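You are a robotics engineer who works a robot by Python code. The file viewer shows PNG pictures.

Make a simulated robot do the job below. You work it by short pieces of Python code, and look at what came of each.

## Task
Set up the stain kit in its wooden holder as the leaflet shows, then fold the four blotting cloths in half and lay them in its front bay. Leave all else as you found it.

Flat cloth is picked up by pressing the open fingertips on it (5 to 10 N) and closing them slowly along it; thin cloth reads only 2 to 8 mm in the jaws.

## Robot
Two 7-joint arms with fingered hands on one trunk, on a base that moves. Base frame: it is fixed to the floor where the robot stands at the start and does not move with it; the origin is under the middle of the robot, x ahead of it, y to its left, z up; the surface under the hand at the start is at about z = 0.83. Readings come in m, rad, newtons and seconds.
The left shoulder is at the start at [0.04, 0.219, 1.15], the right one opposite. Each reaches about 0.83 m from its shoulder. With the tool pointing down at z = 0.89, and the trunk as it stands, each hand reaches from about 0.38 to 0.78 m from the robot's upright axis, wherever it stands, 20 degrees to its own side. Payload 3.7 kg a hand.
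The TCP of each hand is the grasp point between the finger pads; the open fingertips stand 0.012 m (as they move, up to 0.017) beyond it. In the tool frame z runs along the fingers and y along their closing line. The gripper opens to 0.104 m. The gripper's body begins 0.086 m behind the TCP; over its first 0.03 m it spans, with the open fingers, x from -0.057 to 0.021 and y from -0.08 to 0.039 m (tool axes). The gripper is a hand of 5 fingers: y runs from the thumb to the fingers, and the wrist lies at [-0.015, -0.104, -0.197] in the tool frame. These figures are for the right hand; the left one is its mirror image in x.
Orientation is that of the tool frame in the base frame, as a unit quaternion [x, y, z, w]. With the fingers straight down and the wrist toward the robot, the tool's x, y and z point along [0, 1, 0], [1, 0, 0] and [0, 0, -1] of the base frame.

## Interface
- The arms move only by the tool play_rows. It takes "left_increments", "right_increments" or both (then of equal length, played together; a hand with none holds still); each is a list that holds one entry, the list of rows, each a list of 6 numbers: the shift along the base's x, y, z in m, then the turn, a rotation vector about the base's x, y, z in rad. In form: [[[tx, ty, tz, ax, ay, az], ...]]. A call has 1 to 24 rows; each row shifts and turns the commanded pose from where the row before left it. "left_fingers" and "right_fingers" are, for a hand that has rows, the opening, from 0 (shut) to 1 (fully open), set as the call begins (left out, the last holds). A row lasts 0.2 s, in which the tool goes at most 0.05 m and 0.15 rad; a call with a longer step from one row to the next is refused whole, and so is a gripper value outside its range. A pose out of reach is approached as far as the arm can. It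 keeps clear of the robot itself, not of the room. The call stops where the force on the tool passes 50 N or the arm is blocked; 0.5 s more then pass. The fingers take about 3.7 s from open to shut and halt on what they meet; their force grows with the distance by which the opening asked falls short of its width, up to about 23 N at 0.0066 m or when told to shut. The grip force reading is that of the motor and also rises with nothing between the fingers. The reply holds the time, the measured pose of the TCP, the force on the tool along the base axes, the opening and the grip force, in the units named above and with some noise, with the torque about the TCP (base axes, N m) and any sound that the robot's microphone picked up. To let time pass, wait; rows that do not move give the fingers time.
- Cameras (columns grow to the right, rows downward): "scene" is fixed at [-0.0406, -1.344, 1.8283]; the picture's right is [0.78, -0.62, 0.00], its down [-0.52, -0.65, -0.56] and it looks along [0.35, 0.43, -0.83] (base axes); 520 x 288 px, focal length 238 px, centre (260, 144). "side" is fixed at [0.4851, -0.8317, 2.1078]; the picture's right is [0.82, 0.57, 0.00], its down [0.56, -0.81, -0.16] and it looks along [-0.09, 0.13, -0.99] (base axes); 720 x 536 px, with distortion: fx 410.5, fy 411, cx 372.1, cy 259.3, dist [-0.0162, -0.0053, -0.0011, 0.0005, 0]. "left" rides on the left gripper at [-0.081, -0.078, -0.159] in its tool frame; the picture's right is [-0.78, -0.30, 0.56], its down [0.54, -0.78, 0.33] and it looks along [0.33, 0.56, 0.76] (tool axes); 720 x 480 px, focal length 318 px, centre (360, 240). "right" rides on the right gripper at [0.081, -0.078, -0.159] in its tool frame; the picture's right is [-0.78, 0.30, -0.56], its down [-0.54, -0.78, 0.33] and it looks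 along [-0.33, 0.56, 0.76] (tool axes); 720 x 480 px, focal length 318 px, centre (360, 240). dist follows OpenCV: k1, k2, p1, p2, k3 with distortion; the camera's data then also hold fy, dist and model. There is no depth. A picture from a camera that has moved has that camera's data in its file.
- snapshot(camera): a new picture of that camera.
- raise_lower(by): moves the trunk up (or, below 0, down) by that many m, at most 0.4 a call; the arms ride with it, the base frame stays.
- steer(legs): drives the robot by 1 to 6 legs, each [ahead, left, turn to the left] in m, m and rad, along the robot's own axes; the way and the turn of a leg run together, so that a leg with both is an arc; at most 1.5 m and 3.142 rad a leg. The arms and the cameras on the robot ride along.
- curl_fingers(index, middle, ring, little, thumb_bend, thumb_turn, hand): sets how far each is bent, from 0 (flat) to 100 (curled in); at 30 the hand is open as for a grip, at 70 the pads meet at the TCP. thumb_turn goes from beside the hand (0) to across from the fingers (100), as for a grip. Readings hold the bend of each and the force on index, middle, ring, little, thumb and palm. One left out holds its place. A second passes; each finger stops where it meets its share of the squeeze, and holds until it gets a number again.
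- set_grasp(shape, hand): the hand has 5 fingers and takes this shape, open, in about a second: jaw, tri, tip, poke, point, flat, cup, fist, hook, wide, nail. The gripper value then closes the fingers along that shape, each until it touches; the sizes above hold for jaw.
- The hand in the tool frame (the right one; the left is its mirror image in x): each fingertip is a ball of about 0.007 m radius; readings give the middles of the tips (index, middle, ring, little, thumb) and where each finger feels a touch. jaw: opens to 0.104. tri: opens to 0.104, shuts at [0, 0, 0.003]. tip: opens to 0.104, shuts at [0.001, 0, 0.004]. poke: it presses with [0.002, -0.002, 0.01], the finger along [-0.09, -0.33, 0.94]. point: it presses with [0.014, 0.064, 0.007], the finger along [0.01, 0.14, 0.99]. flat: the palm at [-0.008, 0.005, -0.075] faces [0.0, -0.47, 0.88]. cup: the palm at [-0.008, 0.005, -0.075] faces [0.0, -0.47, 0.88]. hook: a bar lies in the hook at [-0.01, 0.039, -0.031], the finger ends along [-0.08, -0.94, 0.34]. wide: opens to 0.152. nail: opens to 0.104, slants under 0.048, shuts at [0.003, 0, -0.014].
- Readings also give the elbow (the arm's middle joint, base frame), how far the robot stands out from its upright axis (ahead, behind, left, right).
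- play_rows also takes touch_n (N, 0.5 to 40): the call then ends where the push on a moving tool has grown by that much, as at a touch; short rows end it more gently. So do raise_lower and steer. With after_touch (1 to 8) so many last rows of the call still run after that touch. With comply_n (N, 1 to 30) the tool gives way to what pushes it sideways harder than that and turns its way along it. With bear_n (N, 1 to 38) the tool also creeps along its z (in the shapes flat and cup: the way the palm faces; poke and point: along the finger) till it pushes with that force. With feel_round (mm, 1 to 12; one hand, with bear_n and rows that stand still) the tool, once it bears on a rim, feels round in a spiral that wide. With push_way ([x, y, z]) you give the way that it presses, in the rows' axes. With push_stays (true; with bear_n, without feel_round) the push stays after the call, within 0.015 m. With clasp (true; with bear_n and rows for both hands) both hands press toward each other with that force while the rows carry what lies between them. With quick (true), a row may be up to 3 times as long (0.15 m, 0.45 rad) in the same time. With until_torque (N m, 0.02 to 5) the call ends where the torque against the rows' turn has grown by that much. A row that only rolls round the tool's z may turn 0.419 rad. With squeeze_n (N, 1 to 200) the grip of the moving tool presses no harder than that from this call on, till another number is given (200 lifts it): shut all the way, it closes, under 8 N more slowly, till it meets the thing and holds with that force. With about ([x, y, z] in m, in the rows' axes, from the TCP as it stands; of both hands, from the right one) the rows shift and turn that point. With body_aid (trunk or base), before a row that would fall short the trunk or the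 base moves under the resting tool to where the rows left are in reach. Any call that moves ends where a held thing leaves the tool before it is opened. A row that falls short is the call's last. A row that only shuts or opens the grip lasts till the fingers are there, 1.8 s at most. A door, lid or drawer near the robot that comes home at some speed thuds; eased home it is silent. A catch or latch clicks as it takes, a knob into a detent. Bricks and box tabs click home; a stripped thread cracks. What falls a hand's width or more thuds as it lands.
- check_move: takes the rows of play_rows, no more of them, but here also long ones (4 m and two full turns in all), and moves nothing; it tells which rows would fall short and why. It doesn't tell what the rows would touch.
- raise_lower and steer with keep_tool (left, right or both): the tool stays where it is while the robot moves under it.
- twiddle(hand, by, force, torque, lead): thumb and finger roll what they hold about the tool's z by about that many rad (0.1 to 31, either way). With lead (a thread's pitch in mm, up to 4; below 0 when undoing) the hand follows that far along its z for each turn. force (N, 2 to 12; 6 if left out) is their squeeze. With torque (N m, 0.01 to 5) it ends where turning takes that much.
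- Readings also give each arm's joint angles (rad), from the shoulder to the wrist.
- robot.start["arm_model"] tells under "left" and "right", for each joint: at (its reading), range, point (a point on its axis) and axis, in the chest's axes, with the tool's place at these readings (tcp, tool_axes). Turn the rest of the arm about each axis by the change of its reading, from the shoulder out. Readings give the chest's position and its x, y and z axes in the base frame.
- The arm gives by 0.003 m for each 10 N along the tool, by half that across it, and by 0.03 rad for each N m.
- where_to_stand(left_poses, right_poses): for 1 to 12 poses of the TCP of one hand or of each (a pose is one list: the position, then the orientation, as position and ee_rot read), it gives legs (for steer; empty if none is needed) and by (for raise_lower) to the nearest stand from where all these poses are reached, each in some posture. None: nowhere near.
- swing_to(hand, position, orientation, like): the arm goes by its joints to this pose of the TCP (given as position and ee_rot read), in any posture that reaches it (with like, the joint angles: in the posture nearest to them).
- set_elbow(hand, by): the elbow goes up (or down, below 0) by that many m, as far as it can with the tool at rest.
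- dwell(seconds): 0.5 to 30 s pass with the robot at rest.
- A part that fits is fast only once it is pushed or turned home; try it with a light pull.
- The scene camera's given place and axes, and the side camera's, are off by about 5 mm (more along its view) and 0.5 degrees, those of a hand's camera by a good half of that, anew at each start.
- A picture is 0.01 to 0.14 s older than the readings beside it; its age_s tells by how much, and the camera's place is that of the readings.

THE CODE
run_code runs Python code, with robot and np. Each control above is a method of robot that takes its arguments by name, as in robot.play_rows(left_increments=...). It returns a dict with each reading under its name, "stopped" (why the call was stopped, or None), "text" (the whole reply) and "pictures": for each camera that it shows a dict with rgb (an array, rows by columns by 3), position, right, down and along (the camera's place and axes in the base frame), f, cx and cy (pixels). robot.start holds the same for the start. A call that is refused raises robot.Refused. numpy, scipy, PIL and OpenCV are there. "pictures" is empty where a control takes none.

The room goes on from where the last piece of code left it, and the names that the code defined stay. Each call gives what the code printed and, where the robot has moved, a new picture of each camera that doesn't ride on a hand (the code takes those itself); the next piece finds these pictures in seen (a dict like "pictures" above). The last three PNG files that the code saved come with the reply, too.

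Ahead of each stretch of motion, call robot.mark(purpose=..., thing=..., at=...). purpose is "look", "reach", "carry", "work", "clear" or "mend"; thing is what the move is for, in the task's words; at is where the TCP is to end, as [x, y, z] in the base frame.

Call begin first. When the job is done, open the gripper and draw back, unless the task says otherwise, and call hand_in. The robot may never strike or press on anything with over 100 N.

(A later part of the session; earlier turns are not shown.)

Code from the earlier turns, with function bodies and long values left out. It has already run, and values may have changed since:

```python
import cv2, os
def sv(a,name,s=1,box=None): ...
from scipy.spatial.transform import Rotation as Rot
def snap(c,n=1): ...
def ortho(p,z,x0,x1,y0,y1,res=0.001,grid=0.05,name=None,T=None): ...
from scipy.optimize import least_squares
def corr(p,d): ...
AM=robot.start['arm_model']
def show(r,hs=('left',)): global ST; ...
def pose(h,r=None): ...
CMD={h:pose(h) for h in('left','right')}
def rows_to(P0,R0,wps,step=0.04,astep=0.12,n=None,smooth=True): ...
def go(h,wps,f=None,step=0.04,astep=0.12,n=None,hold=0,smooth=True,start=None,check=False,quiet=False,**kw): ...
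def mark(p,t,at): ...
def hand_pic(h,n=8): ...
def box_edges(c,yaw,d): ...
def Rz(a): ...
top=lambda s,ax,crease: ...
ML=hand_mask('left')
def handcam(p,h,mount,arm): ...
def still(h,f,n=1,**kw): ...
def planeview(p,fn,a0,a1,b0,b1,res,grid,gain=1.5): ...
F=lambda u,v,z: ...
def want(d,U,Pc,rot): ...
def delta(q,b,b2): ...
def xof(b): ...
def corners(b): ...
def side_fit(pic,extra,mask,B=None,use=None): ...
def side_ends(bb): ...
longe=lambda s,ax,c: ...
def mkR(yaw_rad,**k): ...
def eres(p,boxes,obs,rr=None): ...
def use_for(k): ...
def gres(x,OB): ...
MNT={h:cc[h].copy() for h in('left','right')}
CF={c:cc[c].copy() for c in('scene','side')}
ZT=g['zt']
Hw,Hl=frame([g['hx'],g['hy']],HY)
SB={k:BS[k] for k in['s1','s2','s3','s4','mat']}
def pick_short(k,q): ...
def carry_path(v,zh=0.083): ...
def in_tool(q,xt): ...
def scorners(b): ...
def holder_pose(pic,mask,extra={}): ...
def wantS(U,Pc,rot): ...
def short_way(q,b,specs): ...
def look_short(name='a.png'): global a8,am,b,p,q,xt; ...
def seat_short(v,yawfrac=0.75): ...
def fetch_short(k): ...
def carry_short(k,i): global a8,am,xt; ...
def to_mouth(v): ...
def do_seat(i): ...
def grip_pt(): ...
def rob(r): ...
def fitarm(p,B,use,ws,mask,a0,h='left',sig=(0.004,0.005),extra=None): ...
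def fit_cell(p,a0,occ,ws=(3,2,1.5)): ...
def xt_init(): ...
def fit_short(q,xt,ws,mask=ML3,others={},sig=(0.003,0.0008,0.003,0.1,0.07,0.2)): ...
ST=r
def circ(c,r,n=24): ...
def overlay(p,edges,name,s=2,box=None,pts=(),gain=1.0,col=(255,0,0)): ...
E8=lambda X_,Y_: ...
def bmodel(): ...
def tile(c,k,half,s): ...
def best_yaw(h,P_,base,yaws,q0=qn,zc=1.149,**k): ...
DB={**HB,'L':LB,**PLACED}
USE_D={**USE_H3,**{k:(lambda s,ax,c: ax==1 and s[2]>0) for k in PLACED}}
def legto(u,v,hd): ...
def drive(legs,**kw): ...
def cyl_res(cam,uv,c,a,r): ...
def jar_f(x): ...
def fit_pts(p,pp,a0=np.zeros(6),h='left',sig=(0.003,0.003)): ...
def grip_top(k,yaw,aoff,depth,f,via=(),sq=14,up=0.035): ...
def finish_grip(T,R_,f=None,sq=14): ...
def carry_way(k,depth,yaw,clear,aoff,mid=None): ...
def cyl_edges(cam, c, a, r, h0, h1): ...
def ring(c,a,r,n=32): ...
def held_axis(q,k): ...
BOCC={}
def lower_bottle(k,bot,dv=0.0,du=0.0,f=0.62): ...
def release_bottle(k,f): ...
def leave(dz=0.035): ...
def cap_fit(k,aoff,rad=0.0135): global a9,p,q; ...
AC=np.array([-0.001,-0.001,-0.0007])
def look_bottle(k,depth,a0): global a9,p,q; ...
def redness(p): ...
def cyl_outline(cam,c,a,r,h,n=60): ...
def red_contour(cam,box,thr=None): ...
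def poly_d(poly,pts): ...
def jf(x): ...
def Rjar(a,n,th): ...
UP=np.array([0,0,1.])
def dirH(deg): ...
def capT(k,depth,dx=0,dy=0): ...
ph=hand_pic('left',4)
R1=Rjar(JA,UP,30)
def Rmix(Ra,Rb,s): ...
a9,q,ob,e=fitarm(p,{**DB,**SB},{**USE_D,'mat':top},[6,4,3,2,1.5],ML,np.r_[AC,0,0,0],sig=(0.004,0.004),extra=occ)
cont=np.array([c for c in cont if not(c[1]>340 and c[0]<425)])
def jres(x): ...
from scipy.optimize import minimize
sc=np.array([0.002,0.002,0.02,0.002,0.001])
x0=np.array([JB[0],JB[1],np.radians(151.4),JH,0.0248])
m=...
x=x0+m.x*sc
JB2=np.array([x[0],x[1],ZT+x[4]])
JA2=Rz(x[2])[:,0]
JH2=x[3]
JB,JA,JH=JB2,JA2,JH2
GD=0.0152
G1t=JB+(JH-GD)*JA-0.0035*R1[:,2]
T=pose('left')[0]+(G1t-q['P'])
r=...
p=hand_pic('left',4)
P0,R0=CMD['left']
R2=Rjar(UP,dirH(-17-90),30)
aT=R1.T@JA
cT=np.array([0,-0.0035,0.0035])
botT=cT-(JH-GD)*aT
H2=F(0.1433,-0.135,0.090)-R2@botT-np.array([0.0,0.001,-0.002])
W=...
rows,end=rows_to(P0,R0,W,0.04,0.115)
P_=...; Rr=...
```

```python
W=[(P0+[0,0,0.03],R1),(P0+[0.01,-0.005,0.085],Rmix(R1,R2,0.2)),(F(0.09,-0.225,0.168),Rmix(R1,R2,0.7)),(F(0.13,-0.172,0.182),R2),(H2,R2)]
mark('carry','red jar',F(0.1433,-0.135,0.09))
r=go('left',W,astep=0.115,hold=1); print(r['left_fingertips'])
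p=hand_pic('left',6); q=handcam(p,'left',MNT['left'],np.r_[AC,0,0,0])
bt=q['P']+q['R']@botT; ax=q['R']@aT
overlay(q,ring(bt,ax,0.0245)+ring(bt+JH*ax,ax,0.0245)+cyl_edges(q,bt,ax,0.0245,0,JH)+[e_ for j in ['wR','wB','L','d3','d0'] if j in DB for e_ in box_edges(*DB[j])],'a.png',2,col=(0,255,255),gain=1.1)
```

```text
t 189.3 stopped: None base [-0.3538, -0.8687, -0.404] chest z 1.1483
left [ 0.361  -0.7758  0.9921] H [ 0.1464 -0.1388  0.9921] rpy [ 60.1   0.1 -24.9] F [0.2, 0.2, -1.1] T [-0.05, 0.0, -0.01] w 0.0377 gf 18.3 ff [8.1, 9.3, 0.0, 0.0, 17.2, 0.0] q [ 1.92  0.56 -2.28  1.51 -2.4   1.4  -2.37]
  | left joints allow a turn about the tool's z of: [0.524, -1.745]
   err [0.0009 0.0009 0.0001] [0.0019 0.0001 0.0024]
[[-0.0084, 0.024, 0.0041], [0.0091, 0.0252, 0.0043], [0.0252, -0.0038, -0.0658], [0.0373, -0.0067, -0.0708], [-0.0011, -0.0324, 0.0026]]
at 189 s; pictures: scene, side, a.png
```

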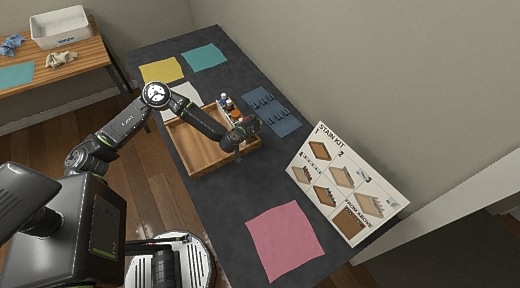

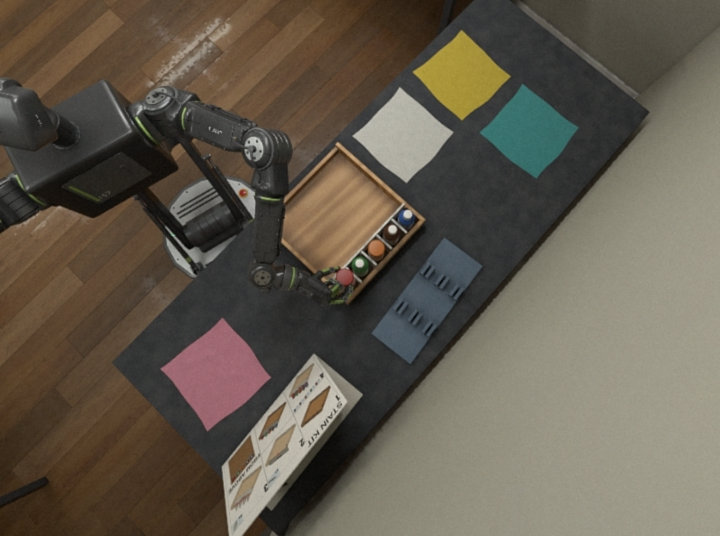

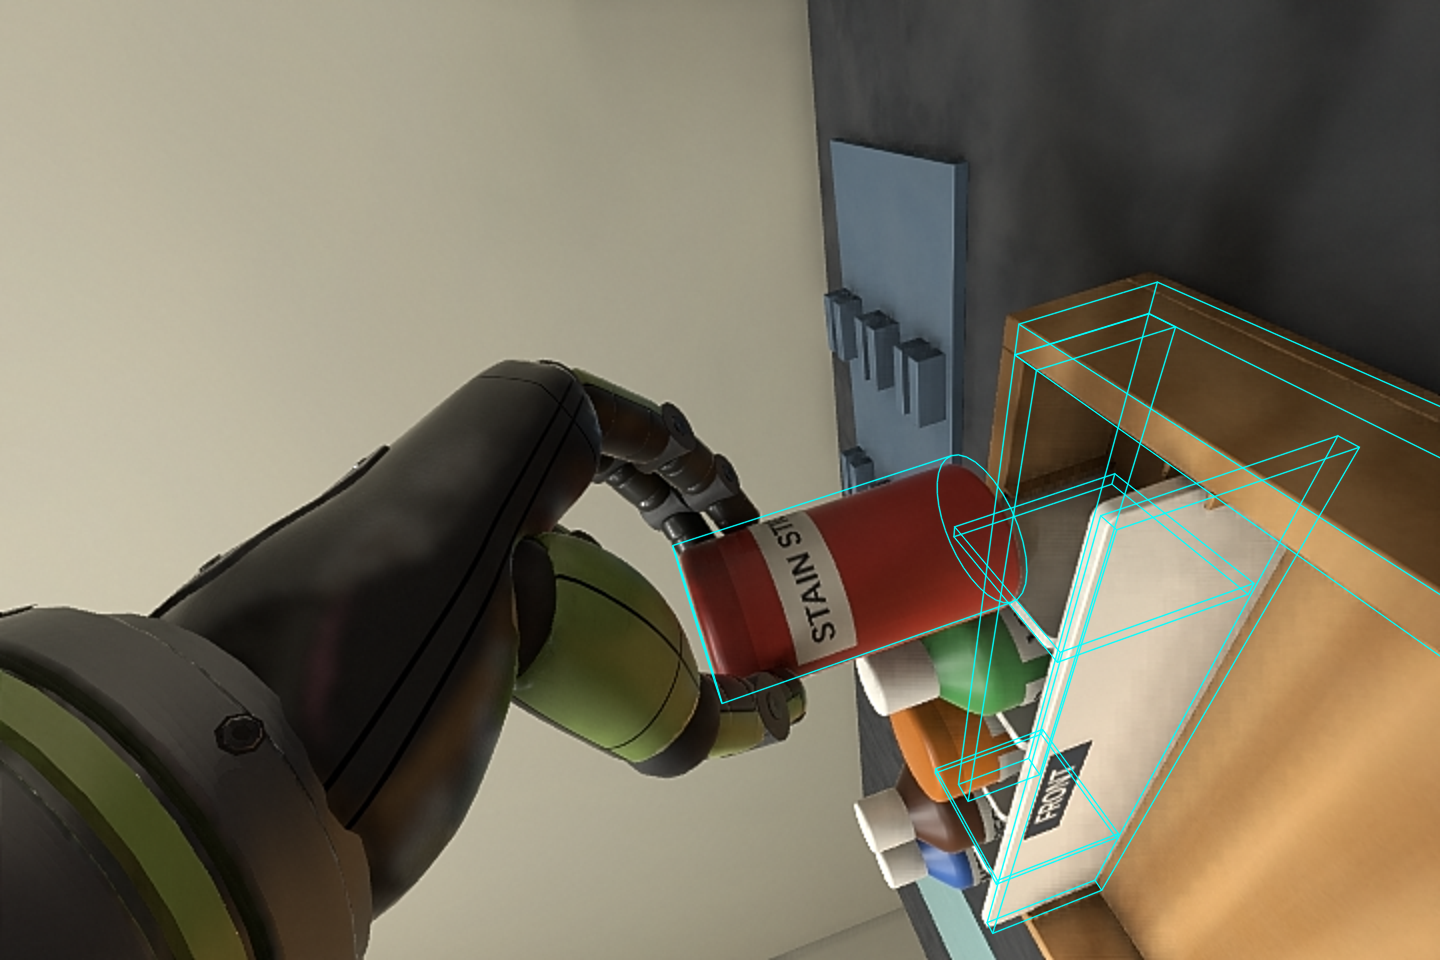

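```python
occ={'jar':(bt+ax*JH/2,np.eye(3),[0.056,0.056,0.10]),**BOCC}
a9,q,ob,e=fitarm(p,{**DB,**SB},{**USE_D,'mat':top},[8,6,4,3,2,1.5],ML,np.r_[AC+[0,-0.003,0.002],0,0,0],sig=(0.005,0.004),extra=occ); print(a9,len(ob),np.median(abs(e)))
# jar outline
m_=redness(q); print(m_[280,450],m_[290,360],m_[230,560],m_[200,500],q['rgb'][280,450],q['rgb'][210,498],q['rgb'][240,520])
rgb=np.asarray(q['rgb'],np.float32); box=(330,220,525,355); S=4
sub=cv2.resize(rgb[box[1]:box[3],box[0]:box[2]],None,fx=S,fy=S,interpolation=cv2.INTER_CUBIC)
mk=((sub[...,1]<0.45*sub[...,0])&(sub[...,0]>35)).astype(np.uint8); mk=cv2.morphologyEx(mk,cv2.MORPH_OPEN,np.ones((7,7),np.uint8))
n,lab,stt,_=cv2.connectedComponentsWithStats(mk); keep=[i for i in range(1,n) if stt[i,4]>0.08*stt[1:,4].max()]
pts=np.argwhere(np.isin(lab,keep))[:,::-1]; hull=cv2.convexHull(pts.astype(np.int32))[:,0]; out=[]
for a_,b_ in zip(hull,np.roll(hull,-1,0)):
    n_=max(1,int(np.linalg.norm(a_-b_)/6)); out+=[a_+(b_-a_)*i/n_ for i in range(n_)]
cont=(np.array(out)+0.5)/S+box[:2]; cont=np.array([c for c in cont if not(c[1]>325 and c[0]<410)])
def jpose(y):
    Rr=Rot.from_rotvec([y[3],y[4],0]).as_matrix(); a=Rr@q['R']@aT; g=q['P']+q['R']@cT+y[:3]; return g-(JH-GD)*a,a
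sc=np.array([0.002]*3+[0.03]*2)
def cost(y):
    b,a=jpose(y*sc); return (rob(poly_d(cyl_outline(q,b,a,0.0245,JH),cont)/0.5)**2).sum()/4+(y**2).sum()
m=minimize(cost,np.zeros(5),method='Nelder-Mead',options=dict(initial_simplex=np.vstack([np.zeros(5),np.eye(5)]),maxiter=1500,xatol=1e-3,fatol=1e-3))
bt,ax=jpose(m.x*sc); print(m.x*sc,m.fun,'bottom',(Hl(bt)-[0,0,ZT]).round(4),'top',(Hl(bt+JH*ax)-[0,0,ZT]).round(4))
overlay(q,ring(bt,ax,0.0245)+cyl_edges(q,bt,ax,0.0245,0,JH)+[e_ for j in ['wR','wB','L','d3'] if j in DB for e_ in box_edges(*DB[j])],'a.png',3.5,(320,110,720,480),pts=list(cont)+[o[3] for o in ob],col=(0,255,255),gain=1.1)
```

```text
[ 0.003   0.005  -0.0068 -0.0049  0.0036  0.0011] 156 0.15293126109676122
58.333330154418945 36.33333396911621 13.500001907348633 26.666671752929688 [84.6667 26.3333 19.1667] [96.3333 69.6667 43.3333] [41.8333 26.6667 11.3333]
[ 0.004   0.0053 -0.002   0.0137  0.012 ] 100.21566856170782 bottom [ 0.1479 -0.124   0.0833] top [ 0.149  -0.1248  0.177 ]
at 189 s; pictures: a.png
```

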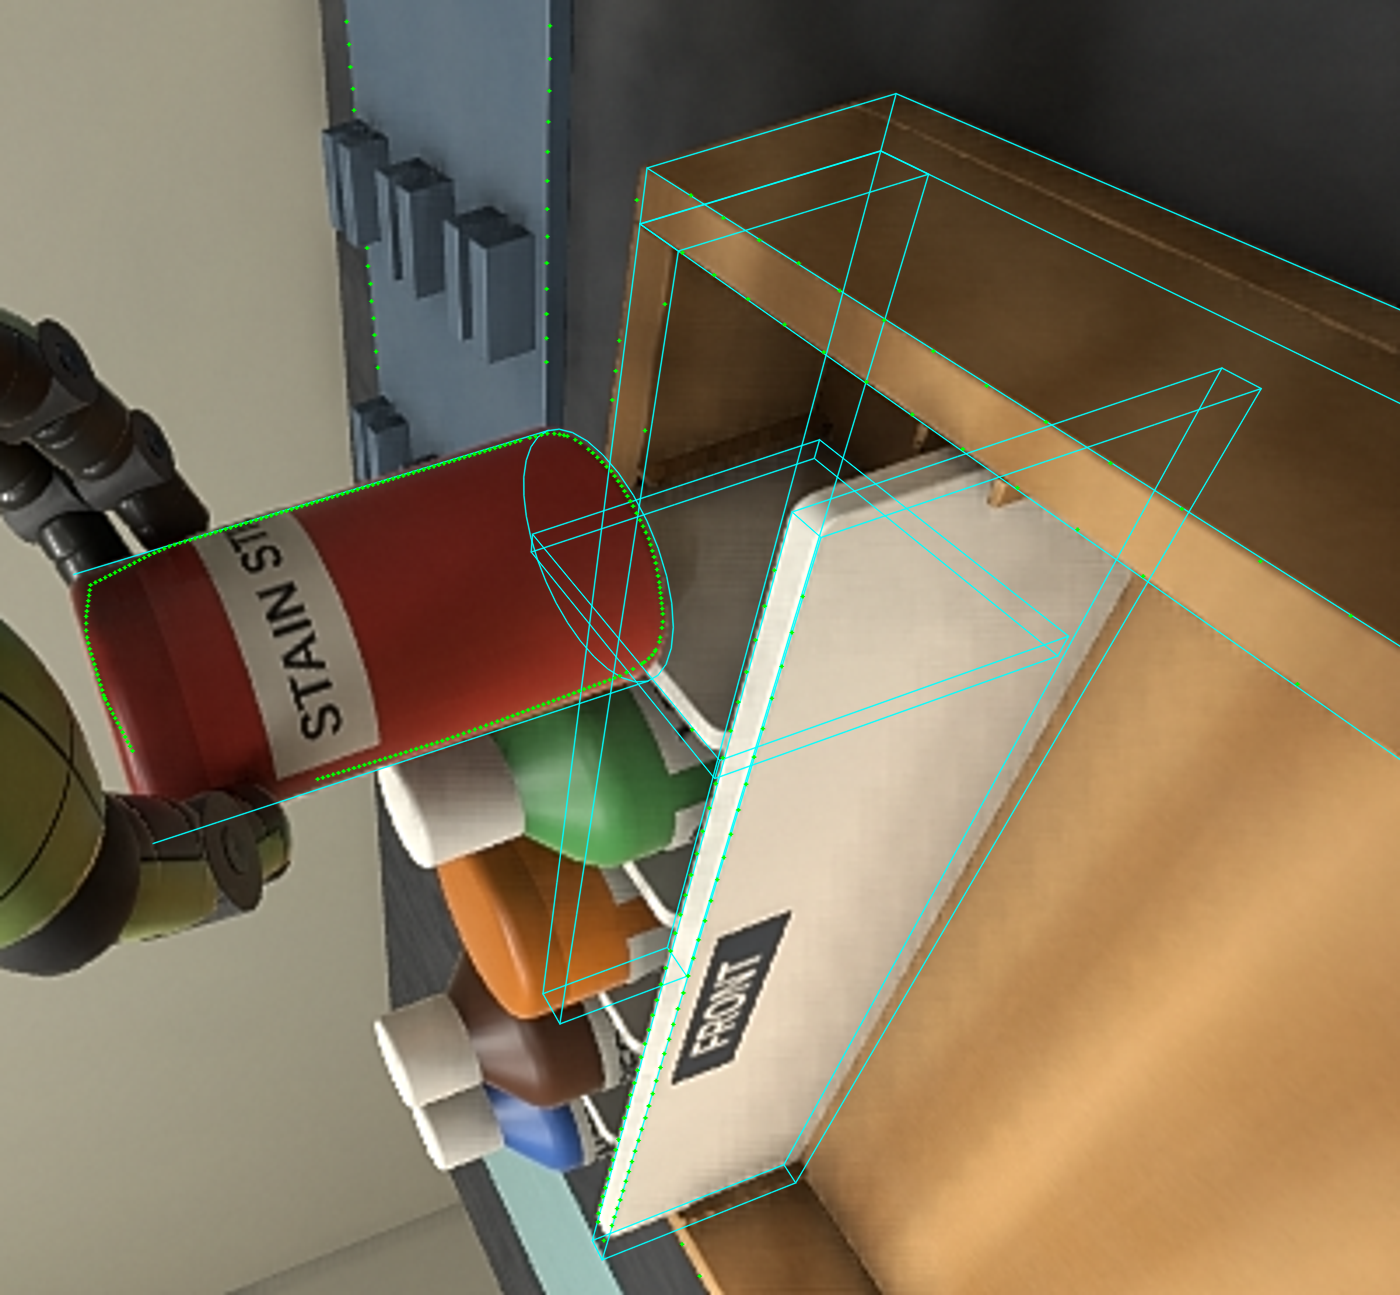

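```python
ps=corr(snap('side',10),CF['side'])
ztop=pose('left')[0][2]+GD-0.002-0.003
im=ortho(ps,ztop,0.08,0.21,-0.20,-0.07,0.0002,0.01,T=Hw)
im=np.clip(im*1.5,0,255).astype(np.uint8)
cv2.circle(im,(int((-0.07+0.135)/0.0002),int((0.21-0.1433)/0.0002)),int(0.0235/0.0002),(0,255,255),1)
sv(im,'b.png',1.4)
print(USE_D)
sv(np.clip(p['rgb']*1.5,0,255),'a.png',3.5,(400,50,720,480))
```

```text
{'wL': <function <lambda> at 0x7ff1c9182e80>, 'wR': <function <lambda> at 0x7ff1c9182e80>, 'wB': <function <lambda> at 0x7ff1c8e11620>, 'L': <function <lambda> at 0x7ff1c8e10fe0>, 'd0': <function <lambda> at 0x7ff1c8df6d40>, 'd1': <function <lambda> at 0x7ff1c8e3cf40>, 'd2': <function <lambda> at 0x7ff1c8e3c4a0>, 'd3': <function <lambda> at 0x7ff1c8e3c2c0>}
at 189 s; pictures: b.png, a.png
```

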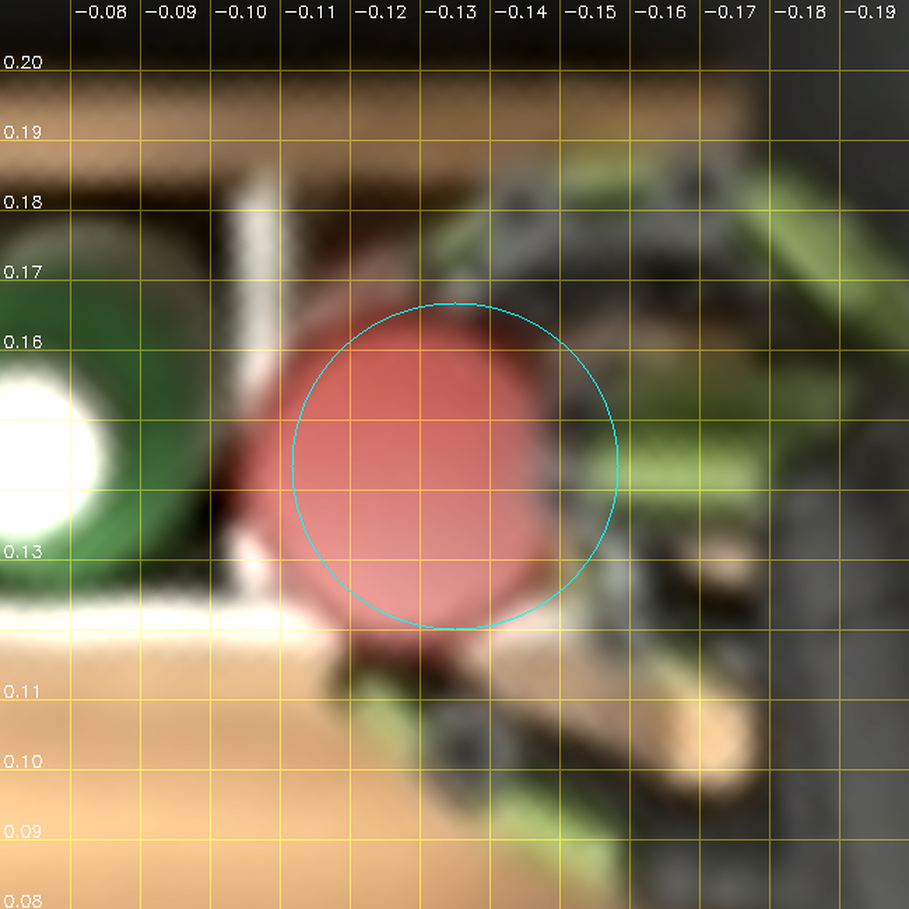

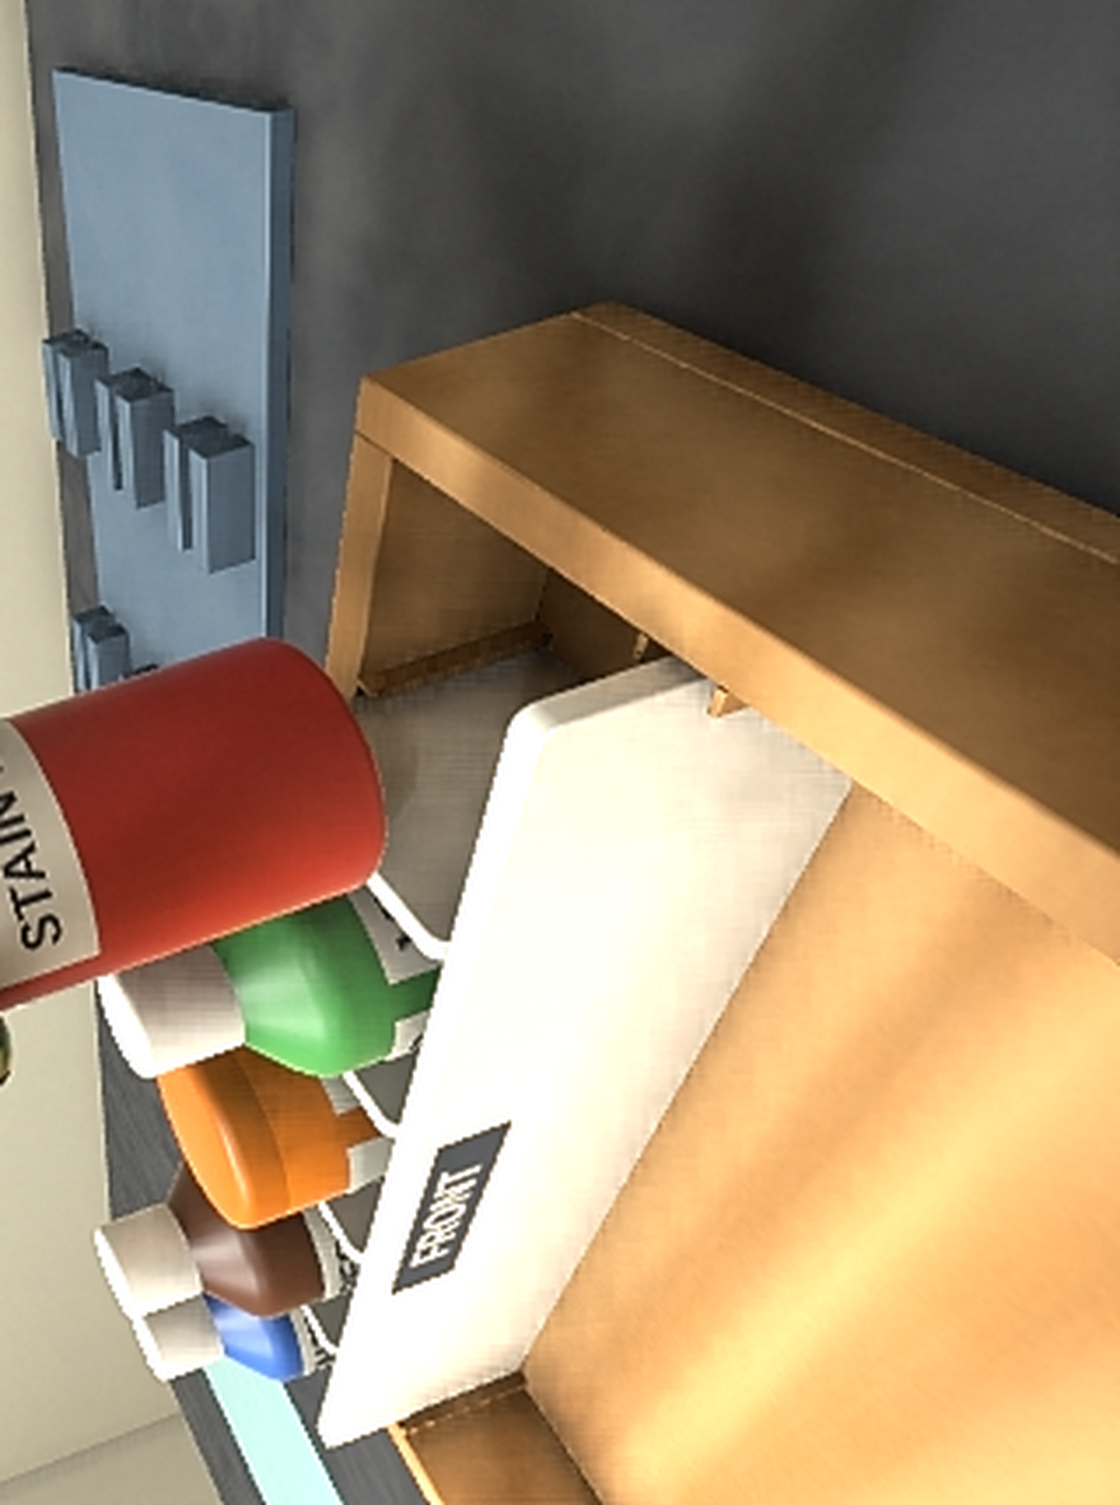

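```python
bot=F(0.143,-0.129,0.087)
ok=lower_bottle('red',bot); print(ok, ST['left_finger forces'], ST['left_fingertips'])
p=hand_pic('left',4); sv(np.clip(p['rgb']*1.4,0,255),'a.png',2)
```

```text
t 190.7 stopped: None base [-0.3538, -0.8687, -0.404] chest z 1.1481
left [ 0.3605 -0.7822  0.9693] H [ 0.1468 -0.1452  0.9693] rpy [ 60.1   0.1 -24.9] F [0.4, 0.0, -0.9] T [-0.04, 0.03, 0.03] w 0.0377 gf 17.8 ff [7.8, 9.9, 0.1, 0.0, 17.4, 0.0] q [ 1.87  0.53 -2.28  1.49 -2.42  1.4  -2.33]
  | left joints allow a turn about the tool's z of: [0.524, -1.745]
   err [ 0.001   0.0005 -0.0007] [0.0019 0.0001 0.0024]
t 192.0 stopped: None base [-0.3538, -0.8687, -0.404] chest z 1.1482
left [ 0.3594 -0.7819  0.9228] H [ 0.1457 -0.145   0.9228] rpy [ 60.1   0.1 -24.9] F [-0.3, 0.5, -1.5] T [-0.05, -0.08, -0.07] w 0.0377 gf 17.6 ff [7.9, 9.8, 0.0, 0.0, 17.5, 0.0] q [ 1.78  0.51 -2.31  1.45 -2.48  1.37 -2.25]
  | left joints allow a turn about the tool's z of: [0.524, -1.571]
   err [-0.0001  0.0008 -0.0002] [0.0019 0.0001 0.0024]
t 193.4 stopped: stopped in row 4 (left hand): the force on the tool changed by as much as was asked; the commanded pose now lies on the row's line, as far along as the tool got base [-0.3538, -0.8687, -0.404] chest z 1.1481
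left [ 0.3607 -0.782   0.9129] H [ 0.147  -0.1449  0.9129] rpy [ 60.1   0.1 -24.9] F [0.4, 0.9, 0.8] T [-0.07, -0.01, -0.04] w 0.0377 gf 17.7 ff [8.0, 10.3, 0.0, 0.0, 18.3, 0.0] q [ 1.75  0.5  -2.31  1.43 -2.48  1.36 -2.23]
  | left joints allow a turn about the tool's z of: [0.524, -1.571] | stopped in row 4 (left hand): the force on the tool changed by as much as was asked; the commanded pose now lies on the row's line, as far along as the tool got
   sank 0.07906653404067376 of 0.07799999999999997
True [8.0, 10.3, 0.0, 0.0, 18.3, 0.0] [[-0.0084, 0.024, 0.0041], [0.0091, 0.0252, 0.0043], [0.0252, -0.0038, -0.0658], [0.0373, -0.0067, -0.0708], [-0.0009, -0.0324, 0.0031]]
at 193 s; pictures: scene, side, a.png
```

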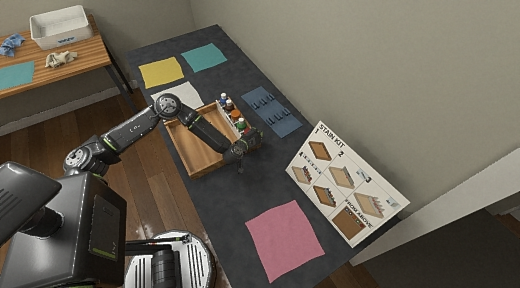

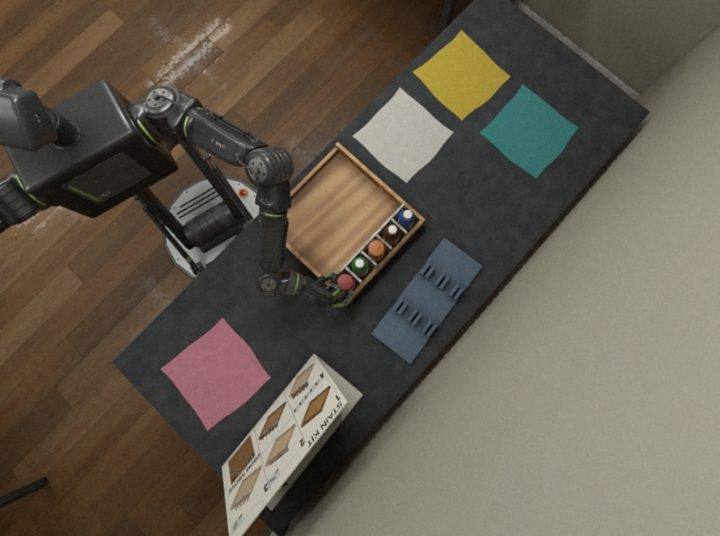

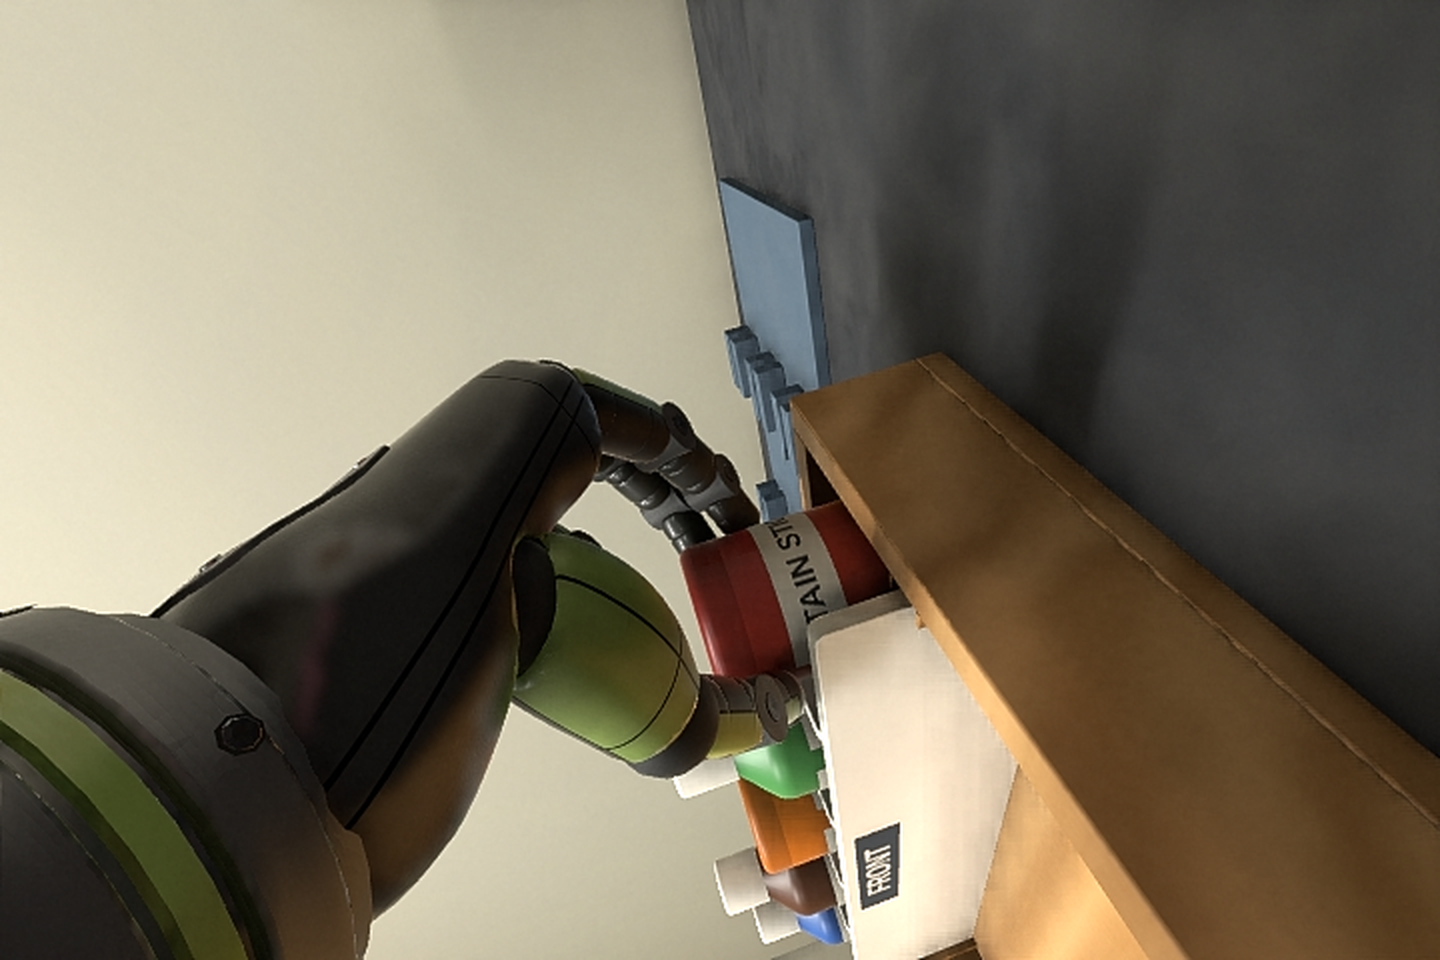

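```python
ps=corr(snap('side',12),CF['side'])
COL={'pink':(0.03,-0.59),'white':(-0.07,0.36),'yellow':(-0.06,0.64),'teal':(0.24,0.66)}
def cloth_shape(cam,uv0,z=ZT+0.002,half=0.19,res=0.001):
    im=ortho(cam,z,uv0[0]-half,uv0[0]+half,uv0[1]-half,uv0[1]+half,res,0,T=Hw).astype(np.float32)
    n=im.shape[0]//2; c=np.median(im[n-30:n+30,n-30:n+30].reshape(-1,3),0); bg=np.array([58,58,58.])
    d=c-bg; t=(im-bg)@d/(d@d); off=np.linalg.norm(im-bg-t[...,None]*d,axis=2)
    mk=((t>0.48)&(off<32)).astype(np.uint8); mk=cv2.morphologyEx(mk,cv2.MORPH_OPEN,np.ones((3,3),np.uint8))
    _,lab=cv2.connectedComponents(mk); mk=(lab==lab[n,n]).astype(np.uint8)
    ct=max(cv2.findContours(mk,cv2.RETR_EXTERNAL,cv2.CHAIN_APPROX_NONE)[0],key=len)[:,0]
    P_=np.c_[uv0[0]+half-ct[:,1]*res,uv0[1]+half-ct[:,0]*res]; m=np.argwhere(mk).mean(0); cen=np.array([uv0[0]+half-m[0]*res,uv0[1]+half-m[1]*res])
    ix=[int(np.argmax((P_-cen)@np.array(s))) for s in[(1,1),(-1,1),(-1,-1),(1,-1)]]
    return dict(im=im,P=P_,cen=cen,cor=P_[ix],area=mk.sum()*res*res,ct=ct,ix=ix)
CS={}; ims=[]
for k,uv in COL.items():
    s=CS[k]=cloth_shape(ps,uv); BL,FL,FR,BR=s['cor']
    yaw=np.degrees(np.arctan2(*((BL+BR-FL-FR)[::-1]))); d=(BL+FL-BR-FR); yaw2=np.degrees(np.arctan2(-d[0],d[1]))
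    print(k,'cen',s['cen'].round(4),'cormean',s['cor'].mean(0).round(4),'yaw',yaw.round(1),yaw2.round(1),'sides',[round(np.linalg.norm(s['cor'][i]-s['cor'][i-1]),3) for i in range(4)],'sqrtA',np.sqrt(s['area']).round(4)); print(s['cor'].round(3).tolist())
    im=s['im'].astype(np.uint8).copy(); cv2.polylines(im,[s['ct']],True,(0,255,0),1)
    for i in s['ix']: cv2.circle(im,tuple(int(v) for v in s['ct'][i]),3,(255,0,0),-1)
    ims.append(im[:380,:380])
sv(np.vstack([np.hstack([ims[3],ims[0]]),np.hstack([ims[2],ims[1]])]),'a.png',1.5)
qh=handcam(ph,'left',MNT['left'],np.r_[AC,0,0,0])
im=ortho(qh,ZT+0.002,-0.12,0.18,-0.74,-0.44,0.0003,0.05,'b.png',T=Hw)
print(AM['left']['range'],AM['right']['range']); show(ST,('left','right')); print(ST['text'])
```

```text
pink cen [ 0.0356 -0.5979] cormean [ 0.0323 -0.6012] yaw -6.2 -6.9 sides [np.float64(0.24), np.float64(0.236), np.float64(0.237), np.float64(0.236)] sqrtA 0.2389
[[0.164, -0.495], [-0.071, -0.471], [-0.099, -0.706], [0.135, -0.733]]
white cen [-0.0633  0.3574] cormean [-0.067   0.3595] yaw 0.0 0.5 sides [np.float64(0.235), np.float64(0.24), np.float64(0.237), np.float64(0.24)] sqrtA 0.2404
[[0.052, 0.477], [-0.188, 0.478], [-0.186, 0.241], [0.054, 0.242]]
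yellow cen [-0.0632  0.6567] cormean [-0.0665  0.6593] yaw -4.9 -4.4 sides [np.float64(0.237), np.float64(0.238), np.float64(0.236), np.float64(0.24)] sqrtA 0.2403
[[0.061, 0.767], [-0.176, 0.787], [-0.195, 0.552], [0.044, 0.531]]
teal cen [0.2364 0.6568] cormean [0.233 0.659] yaw 1.2 1.7 sides [np.float64(0.235), np.float64(0.237), np.float64(0.237), np.float64(0.237)] sqrtA 0.2393
[[0.348, 0.779], [0.111, 0.775], [0.118, 0.538], [0.355, 0.544]]
[[-1.15192, 2.96706], [-0.40143, 2.56563], [-2.56563, 2.56563], [0.03491, 2.51327], [-2.86234, 2.86234], [-2.00713, 2.00713], [-3.00197, 3.00197]] [[-1.15192, 2.96706], [-0.40143, 2.56563], [-2.56563, 2.56563], [0.03491, 2.51327], [-2.86234, 2.86234], [-2.00713, 2.00713], [-3.00197, 3.00197]]
t 193.4 stopped: stopped in row 4 (left hand): the force on the tool changed by as much as was asked; the commanded pose now lies on the row's line, as far along as the tool got base [-0.3538, -0.8687, -0.404] chest z 1.1481
left [ 0.3607 -0.782   0.9129] H [ 0.147  -0.1449  0.9129] rpy [ 60.1   0.1 -24.9] F [0.4, 0.9, 0.8] T [-0.07, -0.01, -0.04] w 0.0377 gf 17.7 ff [8.0, 10.3, 0.0, 0.0, 18.3, 0.0] q [ 1.75  0.5  -2.31  1.43 -2.48  1.36 -2.23]
right [-0.4345 -1.4511  1.0881] H [-0.5473 -0.9183  1.0881] rpy [  0.5  -0.1 -23.5] F [0.2, -0.1, -0.3] T [0.02, 0.01, 0.01] w 0.1036 gf 0.1 ff [0.0, 0.1, 0.0, 0.1, 0.0, 0.0] q [2.45 0.39 1.3  1.9  1.31 1.67 0.82]
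  | left joints allow a turn about the tool's z of: [0.524, -1.571] | stopped in row 4 (left hand): the force on the tool changed by as much as was asked; the commanded pose now lies on the row's line, as far along as the tool got
time: 193.4
left_position: [0.3607, -0.782, 0.9129]
left_ee_rot: [0.73, 0.466, 0.422, -0.27]
left_wrist_force: [0.4, 0.9, 0.8]
left_wrist_torque: [-0.07, -0.01, -0.04]
left_grip_width: 0.0377
left_grip_force: 17.7
left_shape: tri
left_bend: [57.0, 56.0, 100.0, 100.0, 54.0, 100.0]
left_finger forces: [8.0, 10.3, 0.0, 0.0, 18.3, 0.0]
left_fingertips: [[-0.0084, 0.024, 0.0041], [0.0091, 0.0252, 0.0043], [0.0252, -0.0038, -0.0658], [0.0373, -0.0067, -0.0708], [-0.0009, -0.0324, 0.0031]]
left_touch: [[-0.0079, 0.0204, 0.0047], [0.0092, 0.0213, 0.0041], -, -, [0.0009, -0.0276, 0.0035]]
left_joint angles: [1.754, 0.499, -2.309, 1.428, -2.485, 1.363, -2.232]
left_elbow: [0.085, -0.6671, 1.1869]
right_position: [-0.4345, -1.4511, 1.0881]
right_ee_rot: [0.836, 0.548, 0.004, -0.002]
right_wrist_force: [0.2, -0.1, -0.3]
right_wrist_torque: [0.02, 0.01, 0.01]
right_grip_width: 0.1036
right_grip_force: 0.1
right_shape: jaw
right_bend: [30.0, 30.0, 30.0, 30.0, 30.0, 97.0]
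right_finger forces: [0.0, 0.1, 0.0, 0.1, 0.0, 0.0]
right_fingertips: [[0.006, 0.0578, 0.0024], [-0.011, 0.0588, 0.0042], [-0.0285, 0.0592, 0.0], [-0.0424, 0.0568, -0.0194], [0.0, -0.0586, 0.0021]]
right_joint angles: [2.452, 0.394, 1.3, 1.897, 1.306, 1.67, 0.817]
right_elbow: [-0.2949, -1.284, 1.372]
left joints allow a turn about the tool's z of: [0.524, -1.571]
trunk travel left (down, up): [-0.386, 0.086]
robot x, y, heading: [-0.3538, -0.8687, -0.404]
stands out: [0.68, 0.35, 0.44, 0.64]
chest position: [-0.3519, -0.8699, 1.1481]
chest axes: [[0.9191, -0.394, -0.0017], [0.394, 0.9191, 0.0008], [0.0012, -0.0014, 1.0]]
stopped in row 4 (left hand): the force on the tool changed by as much as was asked; the commanded pose now lies on the row's line, as far along as the tool got
at 193 s; pictures: a.png, b.png
```

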